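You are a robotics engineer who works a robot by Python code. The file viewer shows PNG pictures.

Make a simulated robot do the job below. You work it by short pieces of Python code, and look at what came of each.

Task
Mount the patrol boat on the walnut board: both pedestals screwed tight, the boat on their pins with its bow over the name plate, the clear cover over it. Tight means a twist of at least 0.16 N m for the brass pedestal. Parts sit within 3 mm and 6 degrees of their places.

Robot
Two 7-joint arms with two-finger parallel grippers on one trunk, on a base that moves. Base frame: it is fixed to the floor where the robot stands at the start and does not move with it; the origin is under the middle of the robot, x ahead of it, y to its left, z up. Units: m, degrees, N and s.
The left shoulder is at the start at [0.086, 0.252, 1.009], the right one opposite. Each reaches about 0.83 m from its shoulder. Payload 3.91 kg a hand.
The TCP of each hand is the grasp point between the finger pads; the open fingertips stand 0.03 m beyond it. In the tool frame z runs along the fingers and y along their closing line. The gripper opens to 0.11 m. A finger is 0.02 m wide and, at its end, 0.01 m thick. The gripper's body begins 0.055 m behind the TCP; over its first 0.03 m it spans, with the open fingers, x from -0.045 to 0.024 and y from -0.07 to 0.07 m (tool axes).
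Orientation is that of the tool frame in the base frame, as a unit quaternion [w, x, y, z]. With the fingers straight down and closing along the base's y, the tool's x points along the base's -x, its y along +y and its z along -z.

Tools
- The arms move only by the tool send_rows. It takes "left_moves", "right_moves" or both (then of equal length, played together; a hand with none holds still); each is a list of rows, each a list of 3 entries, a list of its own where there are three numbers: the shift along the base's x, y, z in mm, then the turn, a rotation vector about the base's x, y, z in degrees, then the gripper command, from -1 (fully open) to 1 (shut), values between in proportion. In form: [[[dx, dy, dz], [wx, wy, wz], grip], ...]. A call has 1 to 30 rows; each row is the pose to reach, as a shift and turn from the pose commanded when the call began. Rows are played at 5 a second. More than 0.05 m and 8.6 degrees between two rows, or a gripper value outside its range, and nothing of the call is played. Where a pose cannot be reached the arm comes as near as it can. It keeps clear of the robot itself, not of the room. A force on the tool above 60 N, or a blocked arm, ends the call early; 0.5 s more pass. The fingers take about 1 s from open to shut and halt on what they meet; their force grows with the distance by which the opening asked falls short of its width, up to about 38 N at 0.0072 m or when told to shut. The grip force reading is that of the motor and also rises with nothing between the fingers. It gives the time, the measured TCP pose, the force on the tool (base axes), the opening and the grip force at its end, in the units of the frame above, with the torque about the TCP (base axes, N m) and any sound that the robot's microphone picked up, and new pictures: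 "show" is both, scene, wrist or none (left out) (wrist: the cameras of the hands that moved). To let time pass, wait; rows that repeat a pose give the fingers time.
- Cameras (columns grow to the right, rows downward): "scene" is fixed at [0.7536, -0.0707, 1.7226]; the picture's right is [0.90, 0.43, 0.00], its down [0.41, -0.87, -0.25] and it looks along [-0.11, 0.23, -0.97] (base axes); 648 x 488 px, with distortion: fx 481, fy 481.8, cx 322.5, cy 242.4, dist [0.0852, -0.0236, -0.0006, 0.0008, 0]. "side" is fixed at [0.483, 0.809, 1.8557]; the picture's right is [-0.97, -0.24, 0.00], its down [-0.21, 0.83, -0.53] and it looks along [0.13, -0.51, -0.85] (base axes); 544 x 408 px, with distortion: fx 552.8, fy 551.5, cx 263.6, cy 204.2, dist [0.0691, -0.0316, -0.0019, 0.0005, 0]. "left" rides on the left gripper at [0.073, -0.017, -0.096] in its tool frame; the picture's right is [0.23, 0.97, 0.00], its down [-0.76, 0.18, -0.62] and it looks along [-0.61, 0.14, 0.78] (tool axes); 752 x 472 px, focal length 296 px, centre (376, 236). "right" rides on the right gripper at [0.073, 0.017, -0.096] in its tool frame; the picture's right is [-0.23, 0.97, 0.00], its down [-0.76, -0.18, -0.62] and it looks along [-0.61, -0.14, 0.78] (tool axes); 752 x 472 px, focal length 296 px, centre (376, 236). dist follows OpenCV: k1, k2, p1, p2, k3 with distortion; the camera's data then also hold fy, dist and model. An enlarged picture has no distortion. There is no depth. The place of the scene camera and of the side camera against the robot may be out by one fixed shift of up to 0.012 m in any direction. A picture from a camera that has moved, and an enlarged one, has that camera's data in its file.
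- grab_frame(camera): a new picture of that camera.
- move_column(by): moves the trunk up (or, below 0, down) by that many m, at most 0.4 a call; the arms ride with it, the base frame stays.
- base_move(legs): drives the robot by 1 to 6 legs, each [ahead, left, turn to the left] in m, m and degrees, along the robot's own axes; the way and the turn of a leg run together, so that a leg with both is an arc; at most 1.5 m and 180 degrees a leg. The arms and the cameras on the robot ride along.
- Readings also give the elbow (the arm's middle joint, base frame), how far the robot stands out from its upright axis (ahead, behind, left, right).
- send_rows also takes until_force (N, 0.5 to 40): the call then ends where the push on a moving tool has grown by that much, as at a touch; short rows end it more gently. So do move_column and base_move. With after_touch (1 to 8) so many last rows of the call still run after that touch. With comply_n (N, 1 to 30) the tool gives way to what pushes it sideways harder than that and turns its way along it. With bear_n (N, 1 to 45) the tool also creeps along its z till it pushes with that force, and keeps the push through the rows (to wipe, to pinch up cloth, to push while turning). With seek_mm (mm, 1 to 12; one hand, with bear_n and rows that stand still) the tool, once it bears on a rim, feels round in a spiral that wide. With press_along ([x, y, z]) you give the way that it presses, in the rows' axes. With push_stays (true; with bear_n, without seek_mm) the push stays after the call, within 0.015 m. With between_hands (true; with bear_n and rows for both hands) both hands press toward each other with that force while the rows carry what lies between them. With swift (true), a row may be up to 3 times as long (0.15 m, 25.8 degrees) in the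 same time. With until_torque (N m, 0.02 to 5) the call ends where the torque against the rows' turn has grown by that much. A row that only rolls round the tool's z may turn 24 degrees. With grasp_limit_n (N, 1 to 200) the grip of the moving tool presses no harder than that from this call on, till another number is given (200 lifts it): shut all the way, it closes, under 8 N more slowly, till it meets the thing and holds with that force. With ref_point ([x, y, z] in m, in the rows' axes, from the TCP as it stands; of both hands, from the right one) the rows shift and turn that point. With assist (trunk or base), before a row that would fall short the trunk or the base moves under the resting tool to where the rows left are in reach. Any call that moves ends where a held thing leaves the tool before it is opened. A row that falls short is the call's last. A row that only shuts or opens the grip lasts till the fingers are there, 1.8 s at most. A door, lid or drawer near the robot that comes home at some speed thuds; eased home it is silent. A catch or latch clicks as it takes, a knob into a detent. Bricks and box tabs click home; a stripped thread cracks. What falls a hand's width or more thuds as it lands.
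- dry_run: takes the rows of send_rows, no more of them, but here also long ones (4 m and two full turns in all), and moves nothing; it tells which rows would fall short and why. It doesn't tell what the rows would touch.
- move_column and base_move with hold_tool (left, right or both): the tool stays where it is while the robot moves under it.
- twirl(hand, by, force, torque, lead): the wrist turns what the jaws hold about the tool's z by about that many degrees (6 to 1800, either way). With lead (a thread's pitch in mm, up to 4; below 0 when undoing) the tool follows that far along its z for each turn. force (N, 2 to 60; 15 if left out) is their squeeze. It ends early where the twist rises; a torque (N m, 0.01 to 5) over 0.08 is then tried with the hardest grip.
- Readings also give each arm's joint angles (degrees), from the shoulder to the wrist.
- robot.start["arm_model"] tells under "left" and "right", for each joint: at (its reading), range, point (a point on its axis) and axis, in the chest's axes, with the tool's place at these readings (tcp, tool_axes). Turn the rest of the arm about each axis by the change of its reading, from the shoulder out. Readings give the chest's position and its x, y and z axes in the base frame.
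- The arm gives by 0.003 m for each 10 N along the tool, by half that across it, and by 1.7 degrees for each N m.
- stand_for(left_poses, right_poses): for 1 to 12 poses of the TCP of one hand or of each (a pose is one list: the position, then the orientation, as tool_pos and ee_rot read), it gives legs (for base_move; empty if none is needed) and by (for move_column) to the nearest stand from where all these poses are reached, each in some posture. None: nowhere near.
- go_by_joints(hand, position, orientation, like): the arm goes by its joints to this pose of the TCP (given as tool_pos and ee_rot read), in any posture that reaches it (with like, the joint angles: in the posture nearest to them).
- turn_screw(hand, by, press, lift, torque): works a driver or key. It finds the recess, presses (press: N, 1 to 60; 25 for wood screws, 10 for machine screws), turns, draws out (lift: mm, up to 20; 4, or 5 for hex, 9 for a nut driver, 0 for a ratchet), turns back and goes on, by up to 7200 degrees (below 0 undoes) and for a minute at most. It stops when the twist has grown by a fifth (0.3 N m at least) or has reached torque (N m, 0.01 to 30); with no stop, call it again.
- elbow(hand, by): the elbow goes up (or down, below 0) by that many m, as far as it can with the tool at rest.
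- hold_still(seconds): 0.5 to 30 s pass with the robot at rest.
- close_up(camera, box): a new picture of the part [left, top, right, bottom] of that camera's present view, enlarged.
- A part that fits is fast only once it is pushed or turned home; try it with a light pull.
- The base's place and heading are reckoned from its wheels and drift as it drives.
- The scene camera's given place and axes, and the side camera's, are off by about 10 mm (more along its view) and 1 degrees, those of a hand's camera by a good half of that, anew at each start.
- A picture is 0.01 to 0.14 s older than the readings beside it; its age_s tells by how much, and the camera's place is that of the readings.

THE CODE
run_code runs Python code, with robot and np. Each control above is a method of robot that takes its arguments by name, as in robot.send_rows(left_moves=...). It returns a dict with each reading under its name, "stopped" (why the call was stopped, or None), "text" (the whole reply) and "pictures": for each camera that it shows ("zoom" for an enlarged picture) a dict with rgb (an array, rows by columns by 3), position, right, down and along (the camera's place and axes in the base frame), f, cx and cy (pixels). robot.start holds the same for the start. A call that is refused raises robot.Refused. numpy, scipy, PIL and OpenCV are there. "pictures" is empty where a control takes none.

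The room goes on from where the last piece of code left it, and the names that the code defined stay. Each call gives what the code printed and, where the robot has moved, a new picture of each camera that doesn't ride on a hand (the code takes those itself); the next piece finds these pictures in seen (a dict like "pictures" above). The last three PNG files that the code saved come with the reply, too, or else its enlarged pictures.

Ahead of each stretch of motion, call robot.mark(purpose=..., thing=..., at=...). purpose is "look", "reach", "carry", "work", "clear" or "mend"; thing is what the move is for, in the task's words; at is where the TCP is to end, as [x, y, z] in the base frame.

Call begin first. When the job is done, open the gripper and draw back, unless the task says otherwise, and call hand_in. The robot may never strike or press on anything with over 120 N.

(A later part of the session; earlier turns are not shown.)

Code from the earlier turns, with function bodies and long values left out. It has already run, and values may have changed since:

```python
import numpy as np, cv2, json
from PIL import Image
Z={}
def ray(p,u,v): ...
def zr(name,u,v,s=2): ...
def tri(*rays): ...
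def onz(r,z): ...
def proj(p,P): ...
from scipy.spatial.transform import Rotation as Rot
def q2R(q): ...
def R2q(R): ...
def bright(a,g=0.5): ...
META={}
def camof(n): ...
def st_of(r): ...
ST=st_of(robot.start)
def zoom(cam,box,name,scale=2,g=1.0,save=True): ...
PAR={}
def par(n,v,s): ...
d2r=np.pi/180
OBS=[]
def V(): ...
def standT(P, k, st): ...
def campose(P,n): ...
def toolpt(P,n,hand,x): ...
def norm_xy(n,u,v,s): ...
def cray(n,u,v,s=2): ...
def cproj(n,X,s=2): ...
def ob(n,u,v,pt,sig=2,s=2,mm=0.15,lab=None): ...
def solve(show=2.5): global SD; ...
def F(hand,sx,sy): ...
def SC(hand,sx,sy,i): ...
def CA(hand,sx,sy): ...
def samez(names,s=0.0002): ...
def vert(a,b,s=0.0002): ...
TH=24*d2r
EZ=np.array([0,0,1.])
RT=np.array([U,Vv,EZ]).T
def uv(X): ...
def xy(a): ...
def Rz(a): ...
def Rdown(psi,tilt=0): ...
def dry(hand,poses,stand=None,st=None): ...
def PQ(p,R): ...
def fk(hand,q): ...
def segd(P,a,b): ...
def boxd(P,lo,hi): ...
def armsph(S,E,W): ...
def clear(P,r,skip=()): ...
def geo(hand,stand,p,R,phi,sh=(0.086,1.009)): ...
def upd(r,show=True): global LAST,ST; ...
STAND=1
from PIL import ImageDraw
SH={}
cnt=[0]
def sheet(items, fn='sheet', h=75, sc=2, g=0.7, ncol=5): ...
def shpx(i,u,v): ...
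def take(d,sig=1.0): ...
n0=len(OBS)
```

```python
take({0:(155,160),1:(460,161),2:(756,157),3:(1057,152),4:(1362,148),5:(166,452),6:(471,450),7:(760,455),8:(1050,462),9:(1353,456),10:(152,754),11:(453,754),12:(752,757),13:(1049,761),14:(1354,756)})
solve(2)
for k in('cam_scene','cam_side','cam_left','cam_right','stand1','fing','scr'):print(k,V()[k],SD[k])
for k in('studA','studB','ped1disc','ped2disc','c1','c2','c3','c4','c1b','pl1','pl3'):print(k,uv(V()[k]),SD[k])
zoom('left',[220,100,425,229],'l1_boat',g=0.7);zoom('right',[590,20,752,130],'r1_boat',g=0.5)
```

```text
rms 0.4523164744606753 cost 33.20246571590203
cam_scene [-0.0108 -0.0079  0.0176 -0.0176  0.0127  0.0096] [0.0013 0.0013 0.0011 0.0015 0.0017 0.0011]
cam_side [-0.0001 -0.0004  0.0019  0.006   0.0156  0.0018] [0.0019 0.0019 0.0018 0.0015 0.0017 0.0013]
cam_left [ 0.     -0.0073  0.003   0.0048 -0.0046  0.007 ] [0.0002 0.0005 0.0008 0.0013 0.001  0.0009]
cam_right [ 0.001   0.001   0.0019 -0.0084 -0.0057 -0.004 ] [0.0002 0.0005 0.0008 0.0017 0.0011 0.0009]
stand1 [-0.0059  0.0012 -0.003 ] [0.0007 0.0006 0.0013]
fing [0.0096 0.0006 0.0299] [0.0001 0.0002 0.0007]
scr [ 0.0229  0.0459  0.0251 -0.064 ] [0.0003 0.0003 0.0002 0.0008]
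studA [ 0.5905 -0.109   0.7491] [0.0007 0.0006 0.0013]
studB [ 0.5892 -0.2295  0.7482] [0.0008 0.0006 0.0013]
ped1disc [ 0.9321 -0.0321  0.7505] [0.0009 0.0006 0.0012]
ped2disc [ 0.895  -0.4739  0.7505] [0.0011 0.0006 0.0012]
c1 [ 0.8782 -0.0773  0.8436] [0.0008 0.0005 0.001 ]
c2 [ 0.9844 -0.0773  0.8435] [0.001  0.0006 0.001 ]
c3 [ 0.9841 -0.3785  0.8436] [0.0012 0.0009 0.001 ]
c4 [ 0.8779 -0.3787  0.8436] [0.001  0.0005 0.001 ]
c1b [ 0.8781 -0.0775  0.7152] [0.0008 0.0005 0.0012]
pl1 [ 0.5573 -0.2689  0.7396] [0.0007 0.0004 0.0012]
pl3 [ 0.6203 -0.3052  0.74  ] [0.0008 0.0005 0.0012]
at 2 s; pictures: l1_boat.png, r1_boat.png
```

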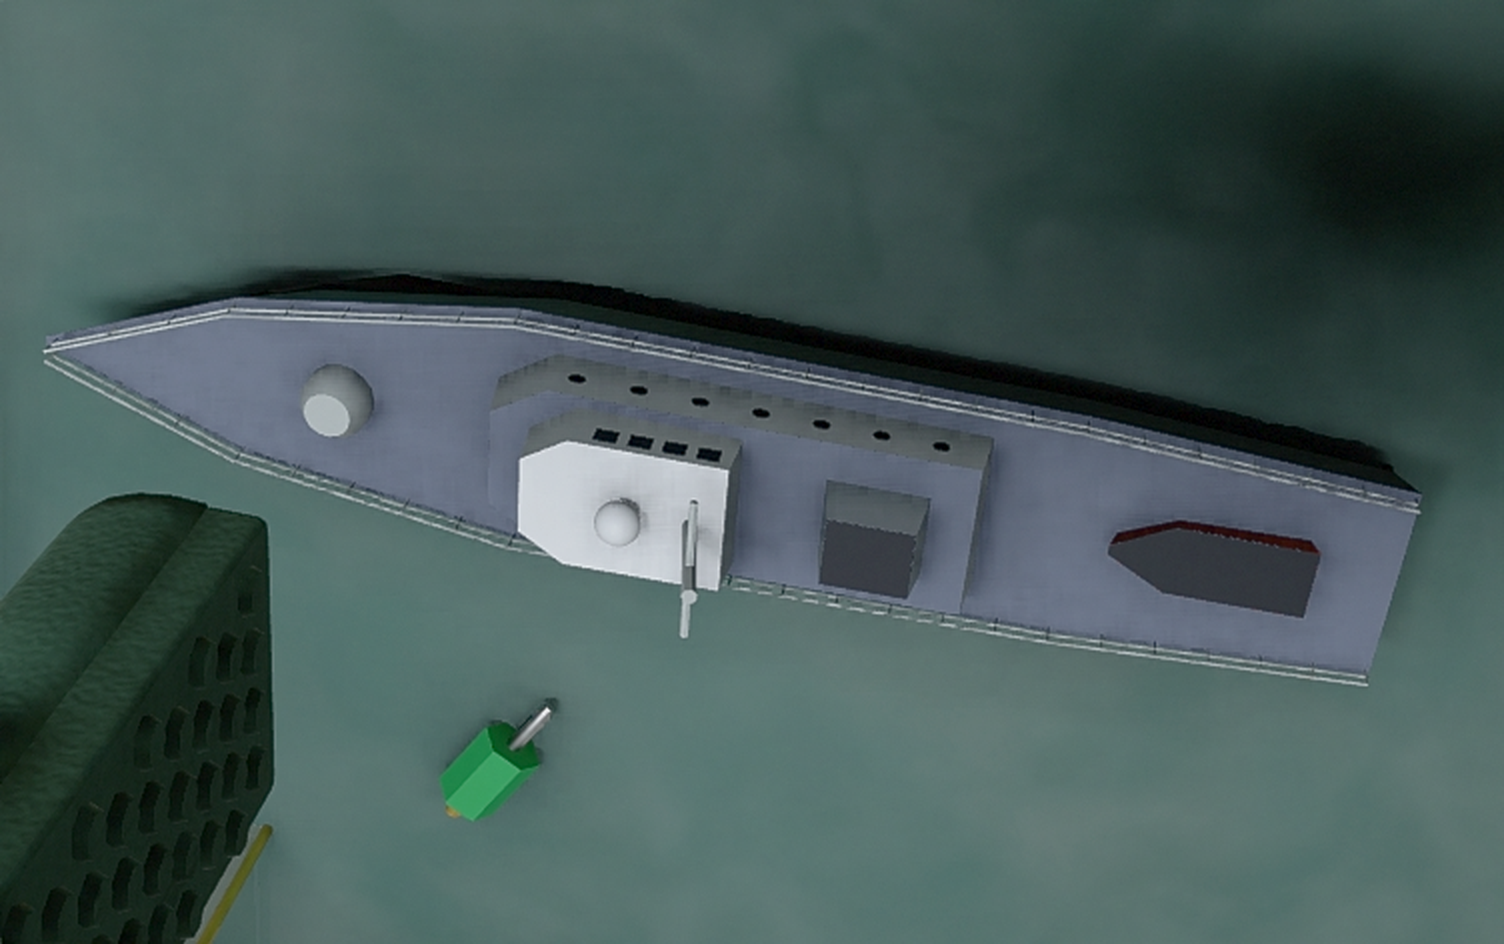

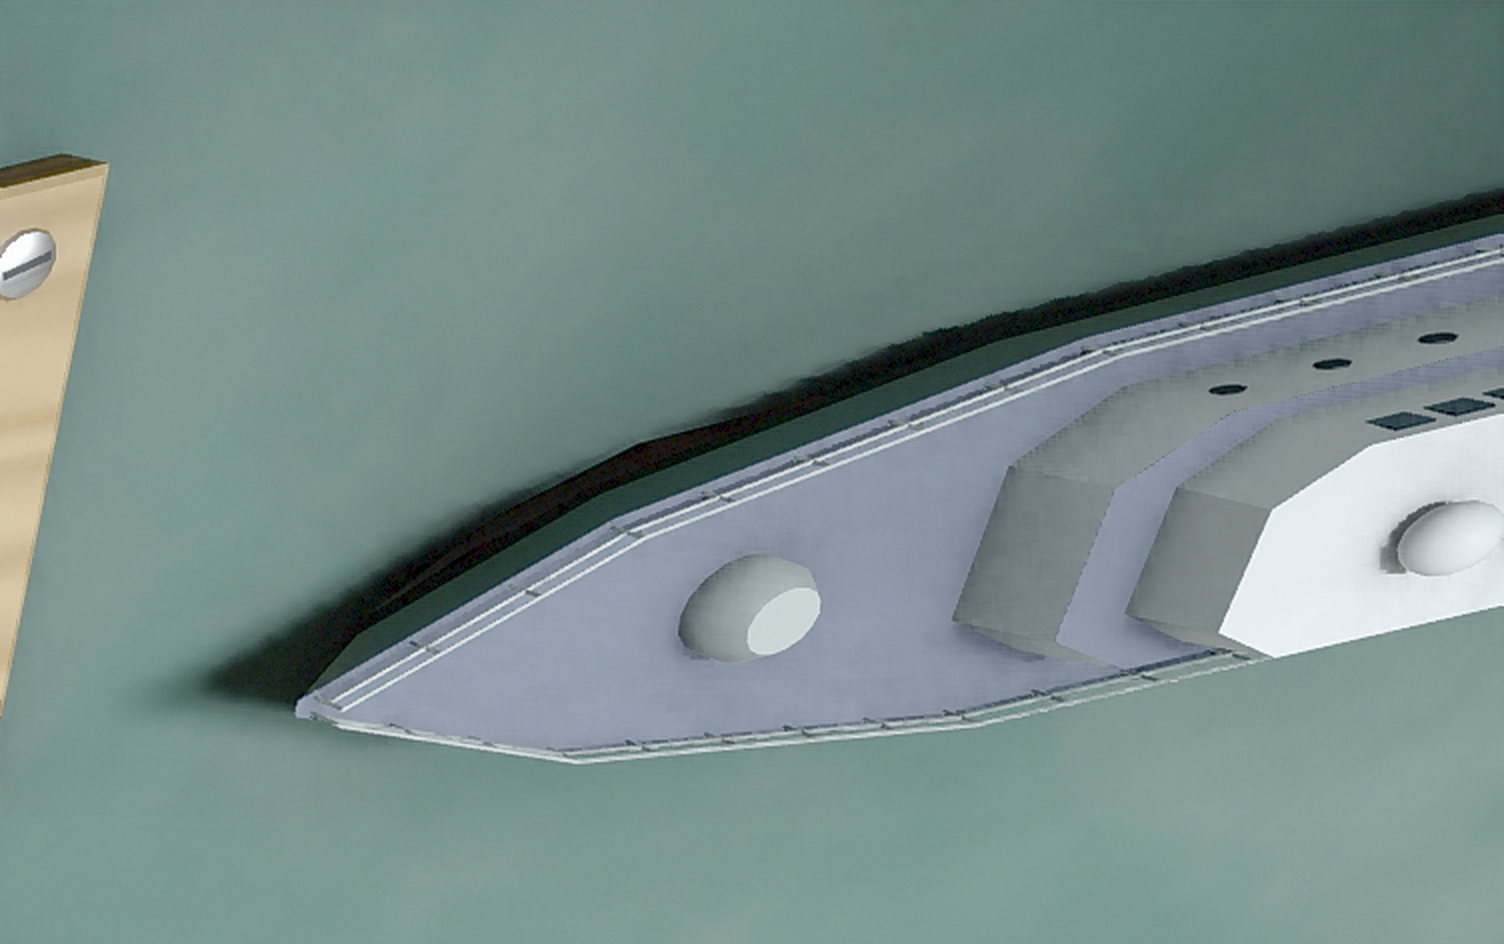

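```python
from scipy.interpolate import PchipInterpolator
def W2B(p,R=None):
    A,b=standT(V(),STAND,ST);q=A.T@(xy(p)-b)
    return q if R is None else (q,A.T@RT@R)
def pose(hand):
    A,b=standT(V(),STAND,ST);return uv(A@np.array(ST[hand+'_tool_pos'])+b),RT.T@A@q2R(ST[hand+'_ee_rot'])
def B2W(p):
    A,b=standT(V(),STAND,ST);return uv(A@np.array(p)+b)
def rep(hand):
    p,R=pose(hand);print(hand,'tcp',p,'psi %.2f'%(np.arctan2(R[1,0],R[0,0])/d2r%360),'z',R[:,2],'F',uv(ST[hand+'_ft_force']),'T',uv(ST[hand+'_torque']),'open',ST[hand+'_opening'],ST[hand+'_gripper_force'],'\n   q',ST[hand+'_joint angles'],'elbow',B2W(ST[hand+'_elbow']),'chest',B2W(ST['chest position']),'t',ST['time'])
GRIP={'left':-1.,'right':-1.}
def g_of(w): return float(np.clip(1-2*w/0.11,-1,1))
def path(hand,wps,step=0.04,astep=7.0,n=None):
    # wps: (pos,R,grip) in the table frame; smooth curve with eased ends
    p0,R0=pose(hand);K=[np.r_[p0,0,0,0,GRIP[hand]]]
    for p,R,g in wps:
        rv=K[-1][3:6] if R is None else Rot.from_matrix(R@R0.T).as_rotvec()/d2r
        K.append(np.r_[p,rv,K[-1][6] if g is None else g])
    K=np.array(K);d=np.diff(K,axis=0)
    s=np.r_[0,np.cumsum(np.maximum(np.maximum(np.linalg.norm(d[:,:3],axis=1)/step,np.linalg.norm(d[:,3:6],axis=1)/astep),1e-3))]
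    f=PchipInterpolator(s,K)
    n=n or int(np.ceil(s[-1]+(2 if s[-1]>2 else 1)))
    w=np.minimum(1,np.minimum(np.arange(1,n+1),np.arange(n,0,-1))/3.);t=np.cumsum(w)/w.sum()*s[-1]
    return [(k[:3],Rot.from_rotvec(k[3:6]*d2r).as_matrix()@R0,float(np.clip(k[6],-1,1))) for k in f(t)]
def rows(hand,pl):
    p0=np.array(ST[hand+'_tool_pos']);R0=q2R(ST[hand+'_ee_rot']);o=[]
    for p,R,g in pl:
        q,Q=W2B(p,R);o.append([[float(a) for a in (q-p0)*1000],[float(a) for a in Rot.from_matrix(Q@R0.T).as_rotvec()/d2r],g])
    return o
def handsph(hand,p,R,g):
    w=(1-g)*.0275;sy=-1 if hand=='left' else 1
    L=[(0,0,-.14,.04),(0,0,-.09,.034),(0,.035,-.08,.033),(0,-.035,-.08,.033),(-.03,0,-.075,.021),(-.03,0,-.1,.021),(.08,sy*.017,-.105,.03),(.055,0,-.135,.02)]
    for s in(1,-1): L+=[(0,s*(w+.005),.02,.011),(0,s*(w+.007),-.01,.013),(0,s*(w+.008),-.045,.016)]
    L=np.array(L);return p+L[:,:3]@R.T,L[:,3]
def stand_now():
    c=B2W([*ST['robot x, y, heading'][:2],0]);return (c[0],c[1],ST['robot x, y, heading'][2]-24)
def sh_now():
    sd=stand_now();S=B2W(np.array(ST['chest position'])+np.array(ST['chest axes']).T@[.02,0,0]);q=Rz(-sd[2])@(S-[sd[0],sd[1],0]);return q[0],q[2]
def swivel(hand):
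    sg=1 if hand=='left' else -1
    S=B2W(np.array(ST['chest position'])+np.array(ST['chest axes']).T@[.02,sg*.252,0]);p,R=pose(hand);W=p-.19*R[:,2];E=B2W(ST[hand+'_elbow'])
    n=(W-S)/np.linalg.norm(W-S);o=np.cross(EZ,n);o/=np.linalg.norm(o);up=np.cross(n,o)
    return np.arctan2((E-S)@up,sg*(E-S)@o)/d2r,clear(*armsph(S,E,W))
def check(hand,pl,phis=(-50,-15,20,50),skip=()):
    for p,R,g in pl: print(p,clear(*handsph(hand,p,R,g),skip),[geo(hand,stand_now(),p,R,ph,sh_now())[1] for ph in phis])
    print(robot.dry_run(**{hand+'_moves':rows(hand,pl)})['text'])
def mark(purpose,thing,p): robot.mark(purpose=purpose,thing=thing,at=[round(float(a),4) for a in W2B(p)])
KNOWN=set(l.split(':')[0] for l in robot.start['text'].split('\n'))
def extra(r):
    for l in r['text'].split('\n'):
        if l.split(':')[0] not in KNOWN: print('>>',l)
    if r['stopped']: print('STOPPED',r['stopped'])
def send(left=None,right=None,**kw):
    a={}
    if left: a['left_moves']=left;GRIP['left']=left[-1][2]
    if right: a['right_moves']=right;GRIP['right']=right[-1][2]
    r=upd(robot.send_rows(**a,**kw),False);extra(r)
    for h in('left','right'):
        if h+'_moves' in a: rep(h)
    return r
def go(left=None,right=None,**kw): return send(left and rows('left',left),right and rows('right',right),**kw)
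rep('right');rep('left')
p2=uv(V()['ped2disc'])
pl=path('right',[((0.70,-0.50,0.93),None,None),((0.80,-0.55,0.86),Rdown(180),g_of(.05)),((0.885,-0.515,0.82),None,None),((p2[0],p2[1],0.795),None,None)])
check('right',pl)
```

```text
right tcp [ 0.6743 -0.3656  1.0172] psi 180.43 z [-0.002   0.0004 -1.    ] F [-0.1014  0.2641 -0.1   ] T [-0.0051  0.0132 -0.01  ] open 0.1101 0.1 
   q [133.5, 30.8, -62.9, 113.4, -69.4, 115.2, -91.0] elbow [ 0.6441 -0.6381  1.0627] chest [ 0.3285 -0.2415  1.0195] t 2.4
left tcp [0.6392 0.0712 1.0409] psi 180.43 z [-0.0004 -0.002  -1.    ] F [-0.3147  0.0307 -0.3   ] T [-0.0031 -0.0315  0.02  ] open 0.11 0.0 
   q [150.4, 64.9, -76.1, 119.5, 119.7, -115.2, 62.7] elbow [0.4891 0.2983 1.0892] chest [ 0.3285 -0.2415  1.0195] t 2.4
[ 0.6745 -0.3787  1.0105] (0.088, 'boxes') [(0.091, 'boxes'), (0.137, 'mast'), (0.137, 'mast'), (0.137, 'mast')]
[ 0.676  -0.4037  0.9972] (0.087, 'boxes') [(0.096, 'boxes'), (0.144, 'mast'), (0.144, 'mast'), (0.144, 'mast')]
[ 0.6805 -0.4381  0.9773] (0.078, 'boxes') [(0.108, 'boxes'), (0.152, 'boxes'), (0.152, 'boxes'), (0.152, 'boxes')]
[ 0.6875 -0.4678  0.9575] (0.072, 'boxes') [(0.115, 'yard'), (0.14, 'boxes'), (0.14, 'boxes'), (0.14, 'boxes')]
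[ 0.6962 -0.4921  0.9377] (0.066, 'boxes') [(0.121, 'yard'), (0.129, 'yard'), (0.129, 'yard'), (0.129, 'yard')]
[ 0.7094 -0.5119  0.9177] (0.066, 'boxes') [(0.118, 'yard'), (0.118, 'yard'), (0.118, 'yard'), (0.118, 'yard')]
[ 0.7357 -0.5306  0.8972] (0.062, 'yard') [(0.105, 'yard'), (0.105, 'yard'), (0.105, 'yard'), (0.105, 'yard')]
[ 0.7689 -0.5447  0.8773] (0.063, 'yard') [(0.096, 'yard'), (0.096, 'yard'), (0.096, 'yard'), (0.096, 'yard')]
[ 0.8013 -0.55    0.8593] (0.07, 'yard') [(0.089, 'yard'), (0.089, 'yard'), (0.089, 'yard'), (0.089, 'yard')]
[ 0.8369 -0.5432  0.8443] (0.078, 'yard') [(0.083, 'yard'), (0.083, 'yard'), (0.083, 'yard'), (0.083, 'yard')]
[ 0.8714 -0.5276  0.8304] (0.071, 'yard') [(0.072, 'yard'), (0.079, 'yard'), (0.079, 'yard'), (0.079, 'yard')]
[ 0.8887 -0.5074  0.8143] (0.063, 'yard') [(0.054, 'yard'), (0.069, 'yard'), (0.07, 'yard'), (0.067, 'yard')]
[ 0.8941 -0.486   0.8016] (0.048, 'cover') [(0.038, 'yard'), (0.051, 'yard'), (0.053, 'yard'), (0.046, 'yard')]
[ 0.895  -0.4739  0.795 ] (0.034, 'cover') [(0.029, 'yard'), (0.04, 'yard'), (0.041, 'yard'), (0.034, 'yard')]
every row is in reach
at 2 s; pictures: scene, side
```

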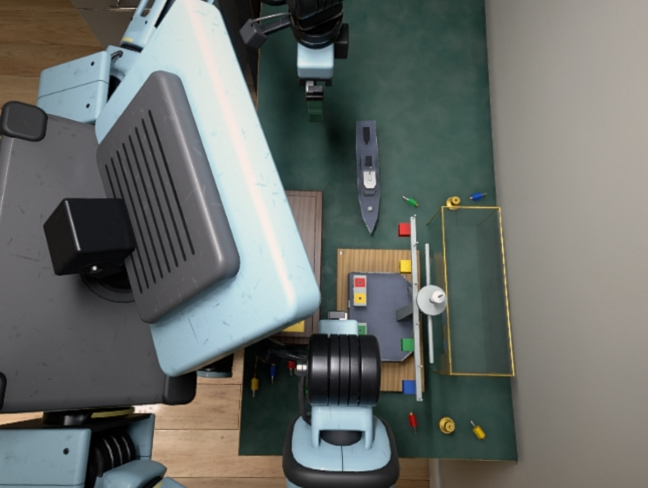

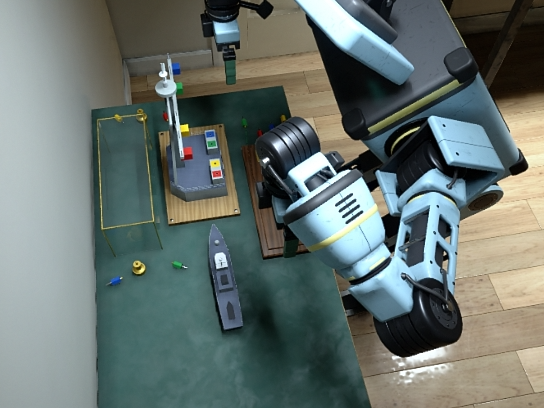

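```python
mark('reach','brass pedestal',(p2[0],p2[1],0.748))
go(right=pl);print(swivel('right'))
zoom('right',None,'r2',g=0.7)
sheet([('right',k) for k in('ped2tip','ped2disc','c4b','c4')],h=150,ncol=2)
```

```text
>> right joints allow a turn about the tool's z of: [310.0, -30.0]
right tcp [ 0.8946 -0.4738  0.792 ] psi 180.31 z [ 0.0047  0.0031 -1.    ] F [0.  0.  0.2] T [-0.0112 -0.0497  0.01  ] open 0.0499 0.1 
   q [120.1, 33.7, -86.3, 74.1, -94.3, 89.6, -139.6] elbow [ 0.6427 -0.6522  0.9857] chest [ 0.3302 -0.2422  1.0225] t 5.7
(np.float64(-3.376178431352421), (0.043, 'yard'))
out right c4
at 6 s; pictures: scene, side, r2.png, sheet.png
```

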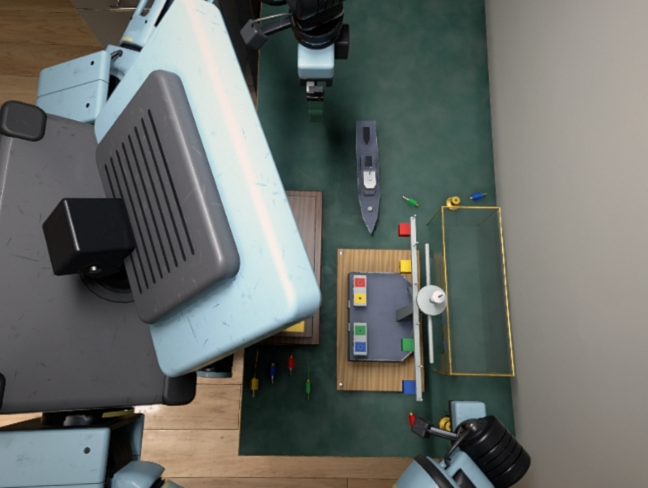

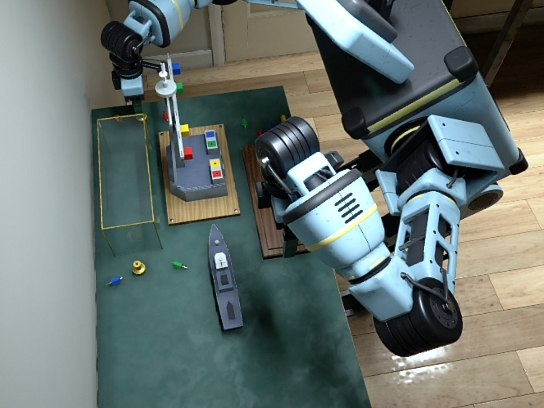

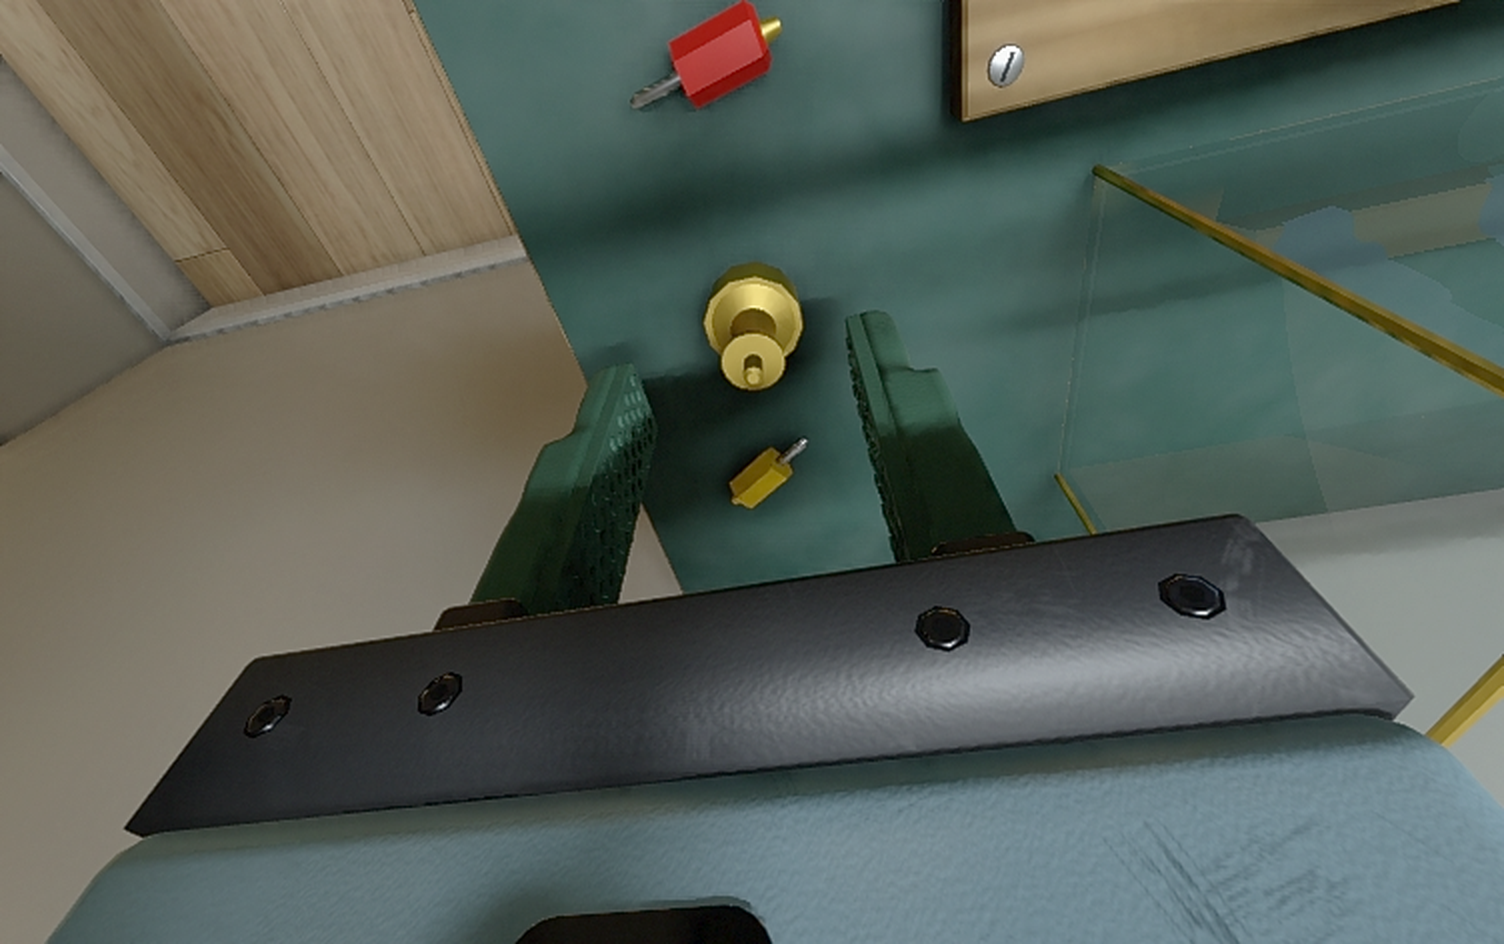

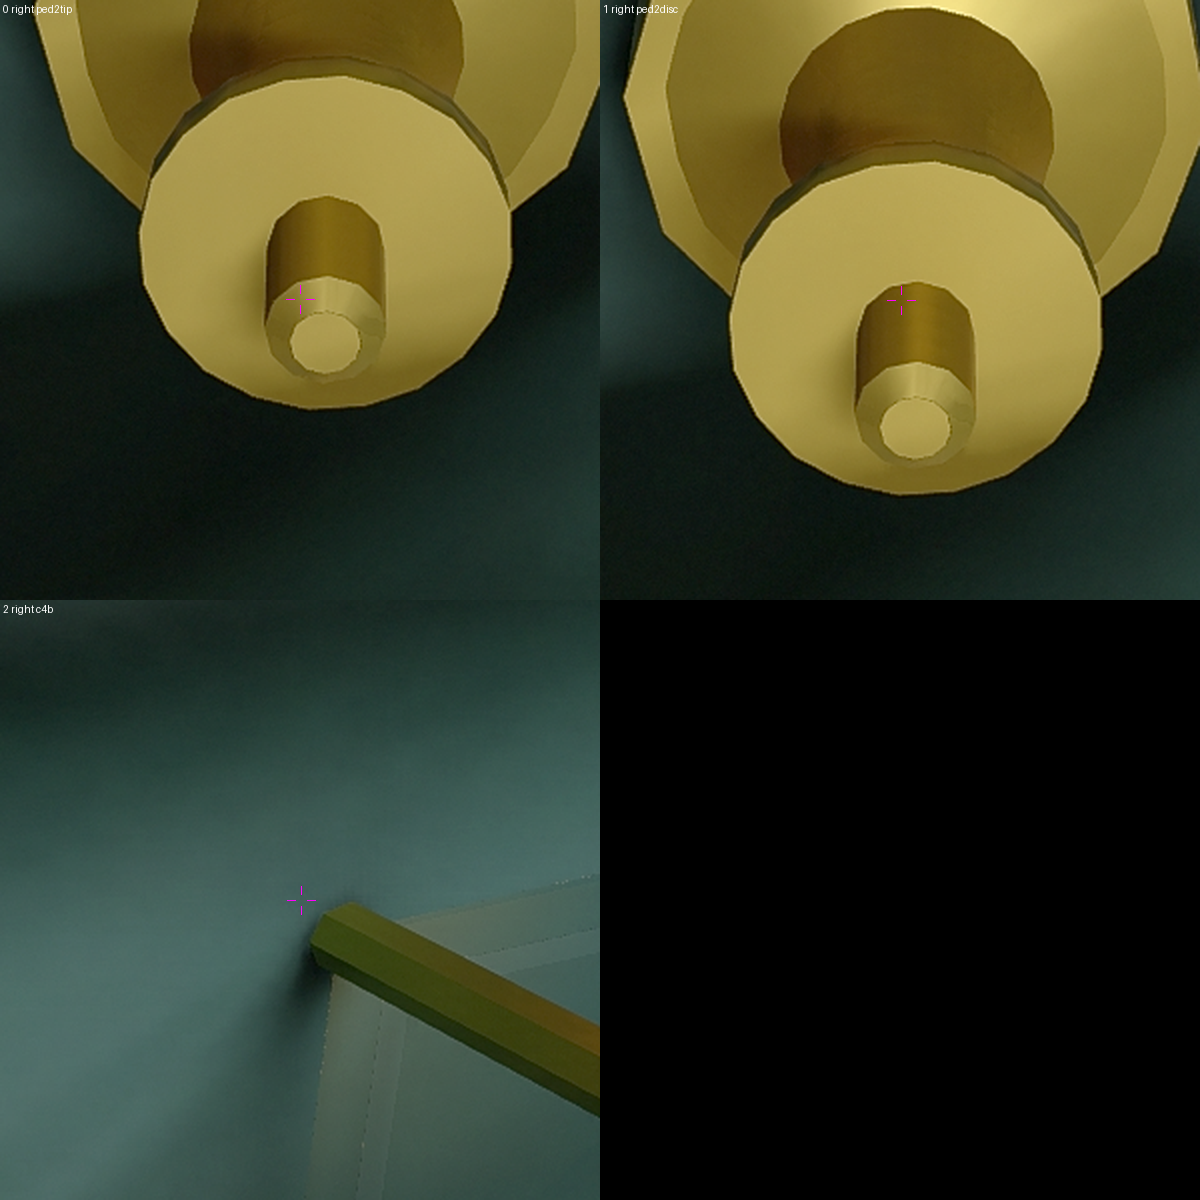

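```python
take({0:(325,342),1:(916,328),2:(340,938)})
ob('r2',1057,476,'c3b');ob('d_cover',407,286,'c3b');vert('c3','c3b');samez(['c4b','c3b'])
ob('r2',1006,66,'sc4');ob('d_ped2',884,702,'sc4');ob('r1',751,413,'sc4');samez(['sc1','sc4'])
def shotkey(hand,st): return 'shot_%s_%s'%(hand,'_'.join('%.4f'%a for a in st[hand+'_tool_pos']))
def handT(P,hand,stand,st):
    A,b=standT(P,stand,st);k=st.get('_k'+hand) or st.setdefault('_k'+hand,shotkey(hand,st))
    if k in P:
        e=P[k];c=A@np.array(st[hand+'_tool_pos'])+b;Q=cv2.Rodrigues(e[3:].copy())[0]
        return Q@A,Q@(b-c)+c+e[:3]
    return A,b
def addshot(hand,st=None):
    k=shotkey(hand,st or ST)
    if k not in PAR: par(k,np.zeros(6),[.001]*3+[.15*d2r]*3)
    return k
def campose(P,n):
    p=Z[n];m=META[n];e=P['cam_'+m['cam']]
    R0=np.array([p['right'],p['down'],p['along']]).T
    R=R0@cv2.Rodrigues(e[3:].copy())[0]; t=np.array(p['position'])+R0@e[:3]
    if m['cam'] in('left','right'):
        A,b=handT(P,m['cam'],m['stand'],m['st']); R=A@R;t=A@t+b
    return R,t
def toolpt(P,n,hand,x):
    m=META[n];st=m['st'];A,b=handT(P,hand,m['stand'],st)
    if '_R'+hand not in st: st['_R'+hand]=q2R(st[hand+'_ee_rot'])
    return A@(np.array(st[hand+'_tool_pos'])+st['_R'+hand]@np.array(x))+b
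def tpose(hand,st=None,stand=None):
    st=st or ST;A,b=handT(V(),hand,STAND if stand is None else stand,st);return uv(A@np.array(st[hand+'_tool_pos'])+b),RT.T@A@q2R(st[hand+'_ee_rot'])
for n in('left0','l1'): addshot('left',META[n]['st']);addshot('right',META[n]['st'])
addshot('right')
solve(2)
for k in PAR:
    if k[:4] in('cam_','shot','stan','fing'):print(k,V()[k],SD[k])
for k in('studA','studB','ped1disc','ped2disc','ped2tip','c1','c4','c4b','pl1','pl3'):print(k,uv(V()[k]),SD[k])
p,R=tpose('right');print(p,(uv(V()['ped2disc'])-p)@R)
for n in('right0','r1','r2'):
    st=META[n]['st'];Rr=q2R(st['right_ee_rot']);print((Z[n]['position']-st['right_tool_pos'])@Rr,Z[n]['along']@Rr)
zoom('right',[305,125,445,213],'r2_ped',g=0.7)
```

```text
rms 0.2957964264998363 cost 21.319049511466307
cam_scene [-0.0108 -0.008   0.0178 -0.0173  0.0135  0.0069] [0.0017 0.0016 0.0017 0.0017 0.0018 0.002 ]
cam_side [ 0.0022 -0.0003  0.0023  0.0062  0.0132  0.0011] [0.0024 0.0021 0.0026 0.0015 0.0019 0.002 ]
cam_left [ 0.     -0.0079  0.0029 -0.0001 -0.0045  0.0056] [0.0002 0.0005 0.0009 0.0021 0.0016 0.0014]
cam_right [ 0.0009  0.0007  0.0017 -0.0096 -0.0051 -0.0051] [0.0002 0.0005 0.0009 0.0021 0.0016 0.0013]
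stand0 [ 0. -0.  0.] [0. 0. 0.]
fing [0.0097 0.0006 0.0299] [0.0001 0.0003 0.0007]
stand1 [-0.0053  0.0005 -0.0004] [0.0014 0.0015 0.0026]
shot_left_0.3833_0.3113_1.0411 [-0.0004  0.     -0.0007 -0.0001  0.0016  0.0008] [0.0008 0.0008 0.0007 0.0017 0.0019 0.002 ]
shot_right_0.4123_-0.1273_1.0145 [ 0.0005 -0.      0.0003  0.0016  0.0002 -0.0018] [0.0008 0.0008 0.0008 0.0018 0.002  0.002 ]
shot_left_0.5596_0.3244_1.0409 [-0.0003 -0.0004  0.0003  0.0007 -0.     -0.0021] [0.0008 0.0008 0.0007 0.002  0.002  0.0019]
shot_right_0.7705_-0.0597_1.0172 [ 0.0006  0.0007  0.0002  0.0009 -0.0008  0.    ] [0.0007 0.0007 0.0007 0.0018 0.002  0.0018]
shot_right_1.0158_-0.0682_0.7920 [-0.0003 -0.0003 -0.0001 -0.0006 -0.0001  0.0012] [0.0008 0.0008 0.0008 0.0024 0.0025 0.0023]
studA [ 0.5913 -0.109   0.7497] [0.0011 0.001  0.0015]
studB [ 0.5903 -0.2293  0.7486] [0.0011 0.001  0.0015]
ped1disc [ 0.9325 -0.0314  0.7517] [0.0015 0.0013 0.0013]
ped2disc [ 0.8962 -0.4728  0.7517] [0.0016 0.0015 0.0013]
ped2tip [ 0.8963 -0.4729  0.7595] [0.0016 0.0015 0.0013]
c1 [ 0.8783 -0.0767  0.8451] [0.0013 0.0012 0.0012]
c4 [ 0.879  -0.3774  0.8451] [0.0015 0.0014 0.0012]
c4b [ 0.879  -0.3773  0.717 ] [0.0015 0.0014 0.0014]
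pl1 [ 0.5585 -0.269   0.7396] [0.0011 0.001  0.0014]
pl3 [ 0.6216 -0.3053  0.7402] [0.0012 0.001  0.0014]
[ 0.8951 -0.4732  0.7919] [-0.0009  0.0003  0.0402]
[ 0.0721  0.0182 -0.0973] [-0.6074 -0.1401  0.782 ]
[ 0.0743  0.0173 -0.0947] [-0.6078 -0.1414  0.7814]
[ 0.072   0.0175 -0.0967] [-0.603  -0.1441  0.7845]
at 6 s; pictures: r2_ped.png
```

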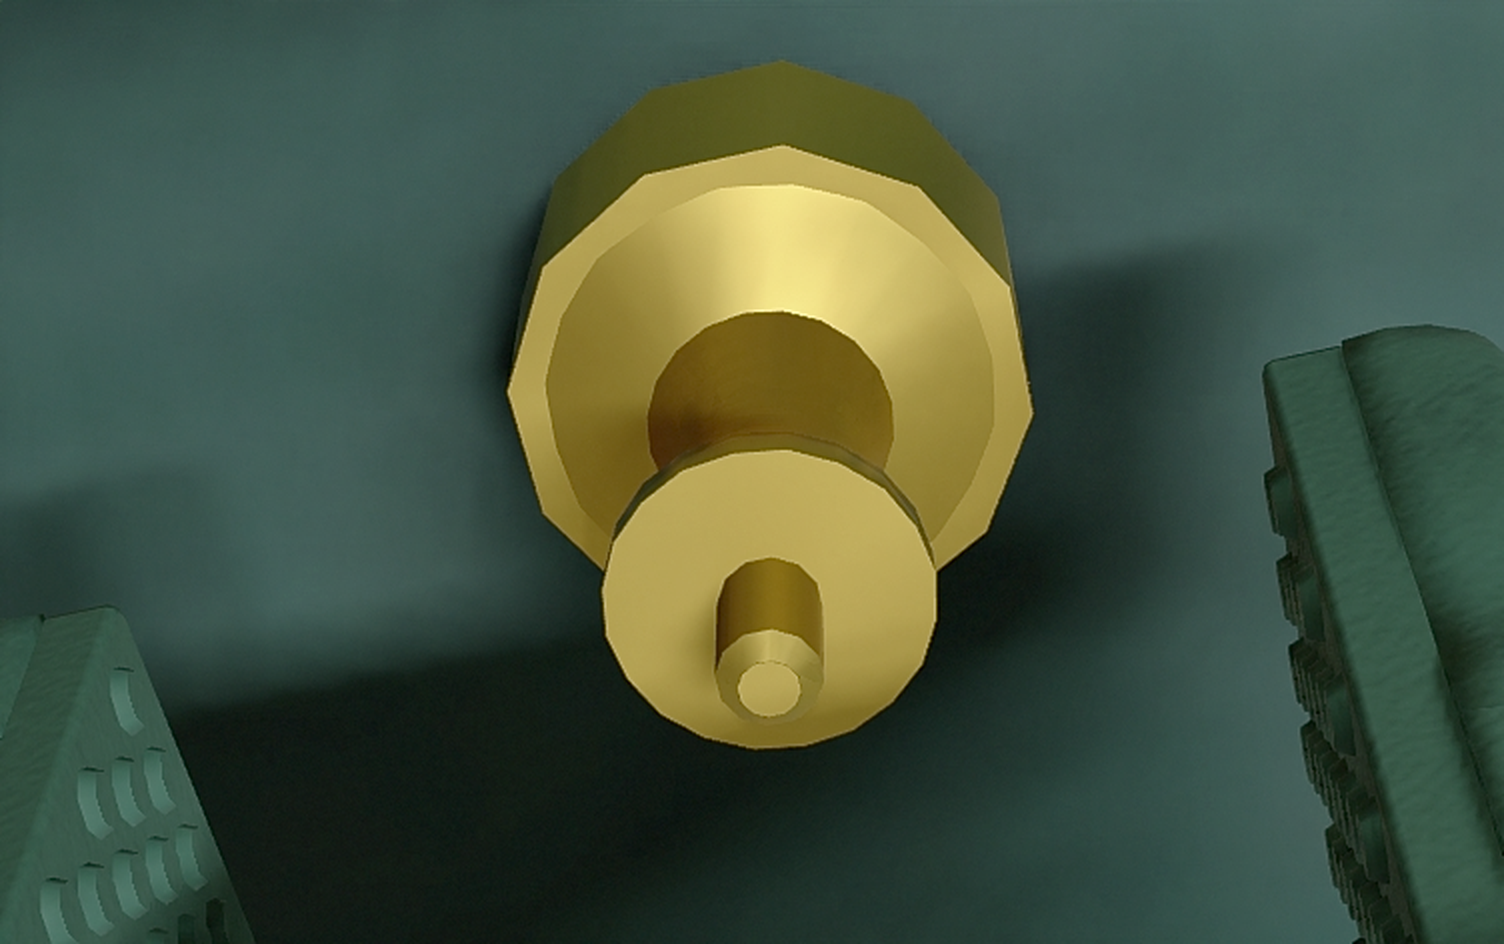

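```python
def Tnom(hand):
    s=-1 if hand=='left' else 1;a=13.12*d2r;b=38.56*d2r
    rad=np.array([np.cos(a),s*np.sin(a),0]);right=np.array([-s*np.sin(a),np.cos(a),0]);along=-rad*np.sin(b)+EZ*np.cos(b)
    return np.array([right,np.cross(along,right),along]).T,np.array([.073,s*.017,-.096])
RAW=[]
def fixst(st,hand,p):
    Rc,tc=Tnom(hand);R0=np.array([p['right'],p['down'],p['along']]).T;R=Rot.from_matrix(R0@Rc.T).as_matrix();t=np.array(p['position'])-R@tc
    RAW.append((hand,(np.array(st[hand+'_tool_pos'])-t)@R,Rot.from_matrix(R.T@q2R(st[hand+'_ee_rot'])).as_rotvec()/d2r))
    st[hand+'_tool_pos']=list(t);st[hand+'_ee_rot']=R2q(R);st.pop('_R'+hand,None);st.pop('_k'+hand,None)
for n,h in(('left0','left'),('right0','right'),('l1','left'),('r1','right'),('r2','right')): fixst(META[n]['st'],h,Z[n])
fixst(ST,'left',robot.grab_frame(camera='left')['pictures']['left'])
for a in RAW:print(a)
def upd(r,show=True):
    global ST,LAST
    LAST=r; ST=st_of(r)
    for h in('left','right'): fixst(ST,h,robot.grab_frame(camera=h)['pictures'][h])
    if show: print(r['text'])
    return r
for k in [k for k in PAR if k.startswith('shot')]: del PAR[k]
def addshot(hand,st=None):
    k=shotkey(hand,st or ST)
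    if k not in PAR: par(k,np.zeros(6),[.0005]*3+[.08*d2r]*3)
    return k
for n in('left0','l1'): addshot('left',META[n]['st']);addshot('right',META[n]['st'])
addshot('right')
# pedestal base polygons
par('pedg',[0.0141,-0.022,-0.034],[.001,.002,.002]);par('ped2a',[14.7*d2r+TH],.1);par('ped1a',[9.8*d2r+TH],.1)
def pv(ped,i,lv): return lambda P,n: P[ped+'disc']+np.array([P['pedg'][0]*np.cos(P[ped+'a'][0]+i*np.pi/6),P['pedg'][0]*np.sin(P[ped+'a'][0]+i*np.pi/6),P['pedg'][lv]])
def obpoly(n,ped,pts,lv=1,s=2):
    for u,v in pts:
        i=min(range(12),key=lambda i:np.linalg.norm(cproj(n,pv(ped,i,lv)(V(),n),s)-[u,v]));ob(n,u,v,pv(ped,i,lv),s=s,mm=.05,lab=ped)
obpoly('s_ped2','ped2',[(405,295),(467,296),(522,330),(555,387),(475,543),(414,542),(358,508),(325,451),(322,386),(351,328)])
obpoly('d_ped1','ped1',[(594,310),(621,350),(621,397),(594,440),(549,465),(495,470),(451,449),(426,410),(428,364)])
obpoly('r2_ped','ped2',[(782,145),(918,187),(1010,287),(1033,412),(988,530),(543,512),(508,390),(542,267),(644,175)])
obpoly('r2_ped','ped2',[(783,60),(911,101),(998,197),(651,90),(554,179)],2)
ob('r2_ped',1264,364,F('right',1,1),lab='fing');ob('r2_ped',119,605,F('right',1,-1),lab='fing')
vert('ped1tip','ped1disc',5e-5);vert('ped2tip','ped2disc',5e-5);samez(['pl1','pl2','pl3','pl4']);samez(['studA','studB'])
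solve(2)
def showfit(ks=()):
    for k in PAR:
        if k[:4] in('cam_','shot','stan','fing','pedg'):print(k[:26],V()[k],SD[k])
    for k in ks:print(k,uv(V()[k]),SD[k])
showfit(('studA','studB','ped1disc','ped2disc','ped2tip','c1','c4','c4b','pl1','pl3'))
p,R=tpose('right');print(p,(uv(V()['ped2disc'])-p)@R,(V()['ped2a']-TH)/d2r);rep('right')
```

```text
('left', array([-0.0007, -0.0004, -0.    ]), array([ 0.0709, -0.0187,  0.1174]))
('right', array([ 0.001 , -0.0014,  0.0013]), array([ 0.1267,  0.0295, -0.0307]))
('left', array([-0.0002, -0.0014, -0.0012]), array([0.1259, 0.0387, 0.1797]))
('right', array([-0.0012, -0.0003, -0.0012]), array([ 0.0113,  0.0585, -0.0056]))
('right', array([ 0.0005, -0.0002,  0.0004]), array([-0.103 , -0.2737, -0.1166]))
('left', array([ 0.0012, -0.0019, -0.0013]), array([ 0.1483, -0.0709,  0.043 ]))
rms 0.35482578292577116 cost 32.94708213240756
cam_scene [-0.0105 -0.0099  0.0175 -0.0181  0.014   0.0051] [0.0014 0.0013 0.0012 0.0014 0.0016 0.0014]
cam_side [ 0.0037 -0.0006  0.0008  0.0056  0.0115 -0.0001] [0.002  0.0019 0.0019 0.0014 0.0016 0.0015]
cam_left [ 0.0005 -0.0086  0.0026 -0.0011 -0.0033  0.0043] [0.0002 0.0005 0.0007 0.0016 0.0013 0.0011]
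cam_right [ 0.0023  0.0019  0.0011 -0.0105 -0.0039 -0.005 ] [0.0002 0.0005 0.0007 0.0016 0.0012 0.0011]
stand0 [ 0. -0.  0.] [0. 0. 0.]
fing [0.0097 0.0006 0.0299] [0.0001 0.0002 0.0007]
stand1 [-0.0051  0.001  -0.0008] [0.0009 0.001  0.0017]
shot_left_0.3826_0.3117_1. [-0.      0.0002 -0.0002 -0.0004  0.0011  0.0009] [0.0004 0.0004 0.0004 0.0011 0.0011 0.0012]
shot_right_0.4133_-0.1259_ [ 0.0001 -0.0002 -0.0001  0.      0.0005 -0.0009] [0.0004 0.0004 0.0004 0.0011 0.0012 0.0012]
shot_left_0.5589_0.3256_1. [ 0.     -0.0001  0.0005  0.0002 -0.001  -0.0011] [0.0004 0.0004 0.0004 0.0012 0.0012 0.0011]
shot_right_0.7692_-0.0600_ [ 0.0004  0.0003 -0.0001 -0.0005 -0.0009  0.0009] [0.0004 0.0004 0.0004 0.0011 0.0012 0.0011]
shot_right_1.0162_-0.0679_ [-0.0004 -0.0002 -0.0001 -0.0003 -0.0001  0.0006] [0.0004 0.0004 0.0004 0.0013 0.0014 0.0013]
pedg [ 0.014  -0.0219 -0.0338] [0.0001 0.0003 0.0003]
studA [ 0.5922 -0.108   0.7501] [0.0008 0.0007 0.0011]
studB [ 0.5912 -0.2281  0.75  ] [0.0008 0.0007 0.0011]
ped1disc [ 0.933  -0.0299  0.7527] [0.001  0.0008 0.001 ]
ped2disc [ 0.8977 -0.4713  0.7526] [0.0011 0.0009 0.001 ]
ped2tip [ 0.8977 -0.4713  0.7605] [0.0011 0.0009 0.001 ]
c1 [ 0.8789 -0.0753  0.8461] [0.0009 0.0008 0.001 ]
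c4 [ 0.8803 -0.3758  0.8461] [0.001  0.0009 0.001 ]
c4b [ 0.8803 -0.3757  0.7184] [0.001  0.0009 0.0011]
pl1 [ 0.5595 -0.268   0.7408] [0.0007 0.0006 0.0011]
pl3 [ 0.6228 -0.3044  0.7408] [0.0008 0.0007 0.0011]
[ 0.8958 -0.4728  0.7923] [-0.0019  0.0015  0.0397] [14.9617]
right tcp [ 0.8963 -0.4728  0.7924] psi 180.32 z [-0.      0.0013 -1.    ] F [0.  0.  0.2] T [-0.0112 -0.0497  0.01  ] open 0.0499 0.1 
   q [120.1, 33.7, -86.3, 74.1, -94.3, 89.6, -139.6] elbow [ 0.6443 -0.6519  0.9857] chest [ 0.3309 -0.2426  1.0225] t 5.7
at 6 s; pictures: none, as the robot has not moved
```

```python
def corr(hand): return pose(hand)[0]-tpose(hand)[0]
p2=uv(V()['ped2disc'])+corr('right');tgt=np.array([p2[0],p2[1],p2[2]-0.034+0.0325])
go(right=path('right',[(tgt,Rdown(180),g_of(.04))],step=.015))
print(tgt)
Rm=pose('right')
print((uv(V()['ped2disc'])-Rm[0])@Rm[1])
zoom('right',[290,150,460,257],'r3_ped',g=0.7)
print([cproj('r3_ped',V()[k]) for k in('ped2tip','ped2disc')],cproj('r3_ped',pv('ped2',5,1)(V(),0)))
```

```text
>> right joints allow a turn about the tool's z of: [310.0, -30.0]
right tcp [ 0.8985 -0.4722  0.7517] psi 179.99 z [ 0.0007  0.001  -1.    ] F [ 0.8929 -0.9449 -0.3   ] T [ 0.0091 -0.0041 -0.04  ] open 0.0407 0.0 
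   q [117.8, 32.7, -89.2, 72.0, -95.0, 85.0, -140.0] elbow [ 0.6453 -0.6492  0.9708] chest [ 0.3309 -0.2433  1.0213] t 7.2
[ 0.8982 -0.4712  0.7512]
[ 0.0008  0.001  -0.0009]
[array([735.4998, 769.0684]), array([737.7888, 658.8706])] [751.5108 159.5396]
at 7 s; pictures: scene, side, r3_ped.png
```

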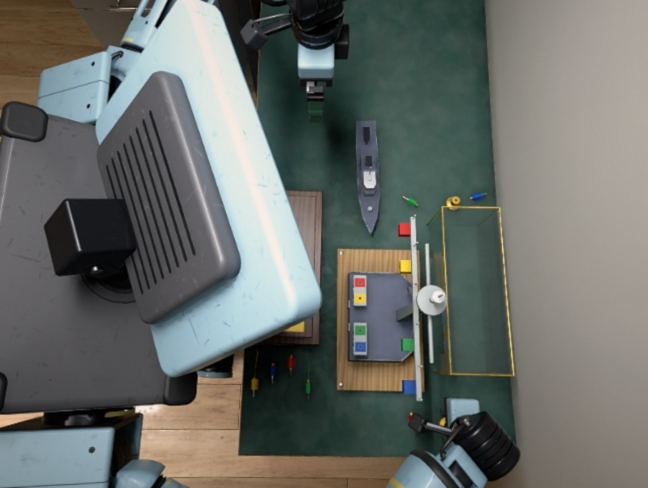

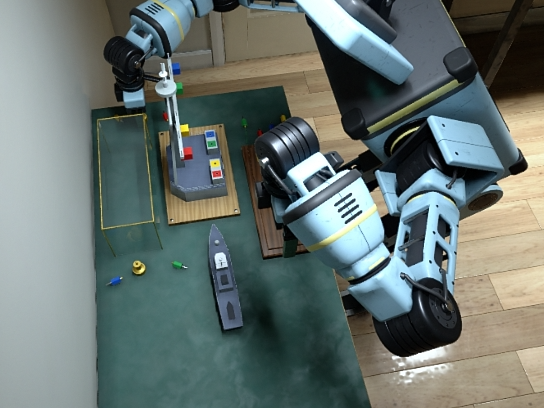

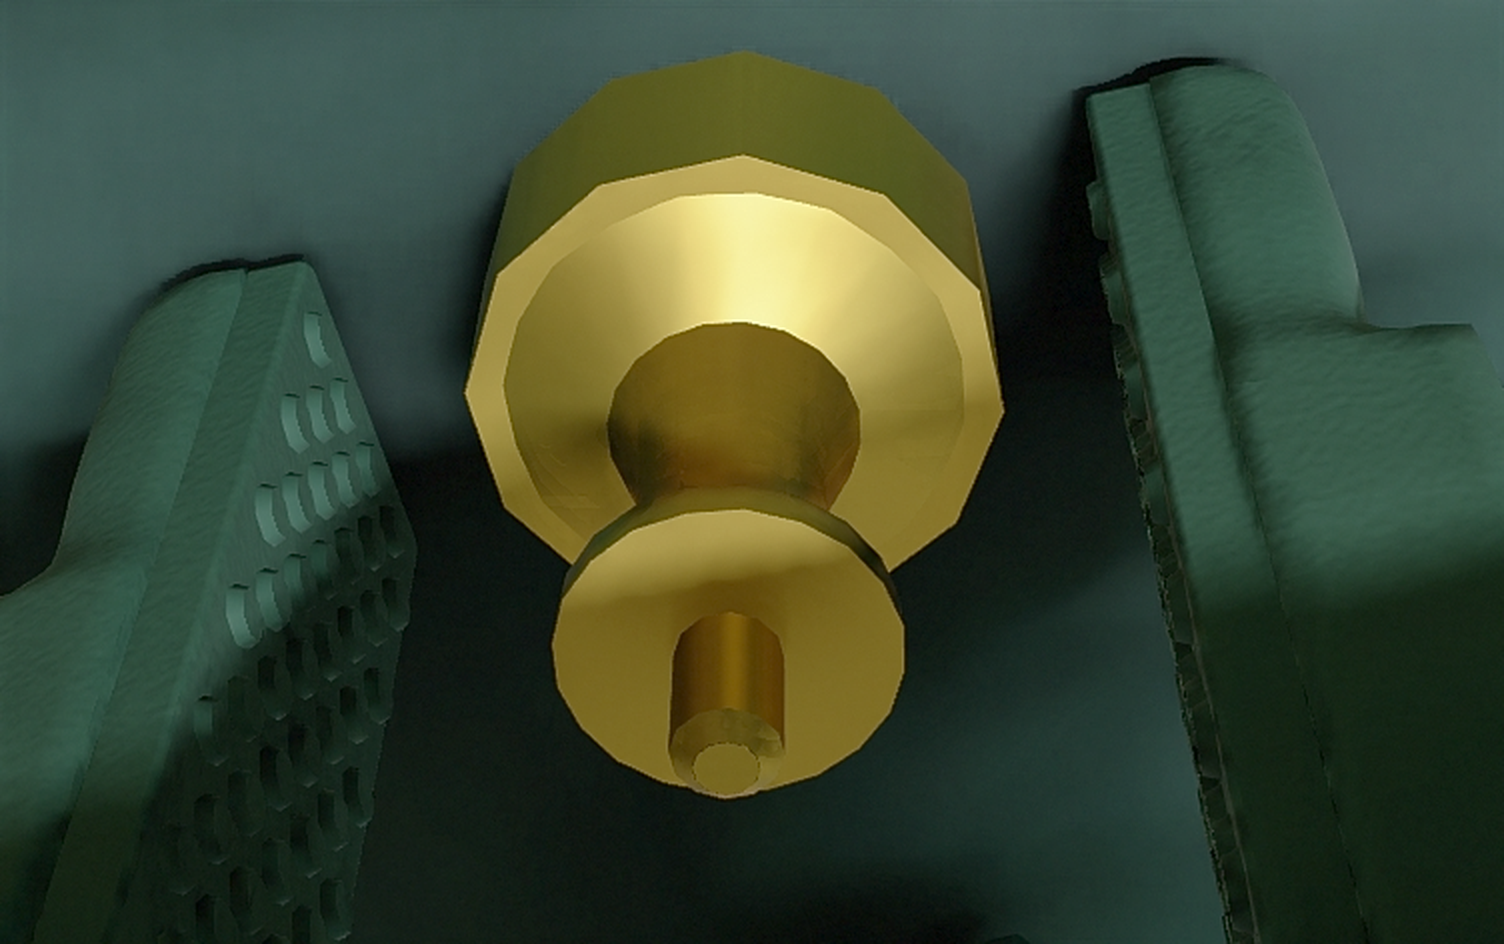

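```python
addshot('right')
obpoly('r3_ped','ped2',[(743,155),(883,194),(979,290),(1004,410),(956,523),(503,506),(466,391),(497,274),(599,185)])
obpoly('r3_ped','ped2',[(744,51),(877,88),(966,179),(608,81),(513,166)],2)
ob('r3_ped',726,768,'ped2tip',mm=.05)
ob('r3_ped',1087,96,F('right',1,1),lab='fing');ob('r3_ped',309,259,F('right',1,-1),lab='fing');ob('r3_ped',419,548,F('right',-1,-1),lab='fing')
solve(2)
p,R=tpose('right');e=uv(V()['ped2disc'])-p;print(e@R)
d=xy([e[0],e[1],0])*1000
send(right=[[[float(d[0]),float(d[1]),0],[0,0,0],g_of(.036)],[[float(d[0]),float(d[1]),0],[0,0,0],1]])
zoom('right',[290,150,460,257],'r4_ped',g=0.7)
```

```text
rms 0.36875367735974607 cost 38.3727513683523
[ 0.0014  0.0007 -0.0014]
>> right joints allow a turn about the tool's z of: [310.0, -30.0]
right tcp [ 0.898  -0.4724  0.7518] psi 179.98 z [ 0.001   0.0012 -1.    ] F [-0.5381  0.0207  0.9   ] T [-0.0173 -0.0142 -0.04  ] open 0.0261 37.9 
   q [117.8, 32.8, -89.2, 72.4, -95.0, 85.0, -139.8] elbow [ 0.6447 -0.6487  0.9685] chest [ 0.331  -0.2433  1.0215] t 7.8
at 8 s; pictures: scene, side, r4_ped.png
```

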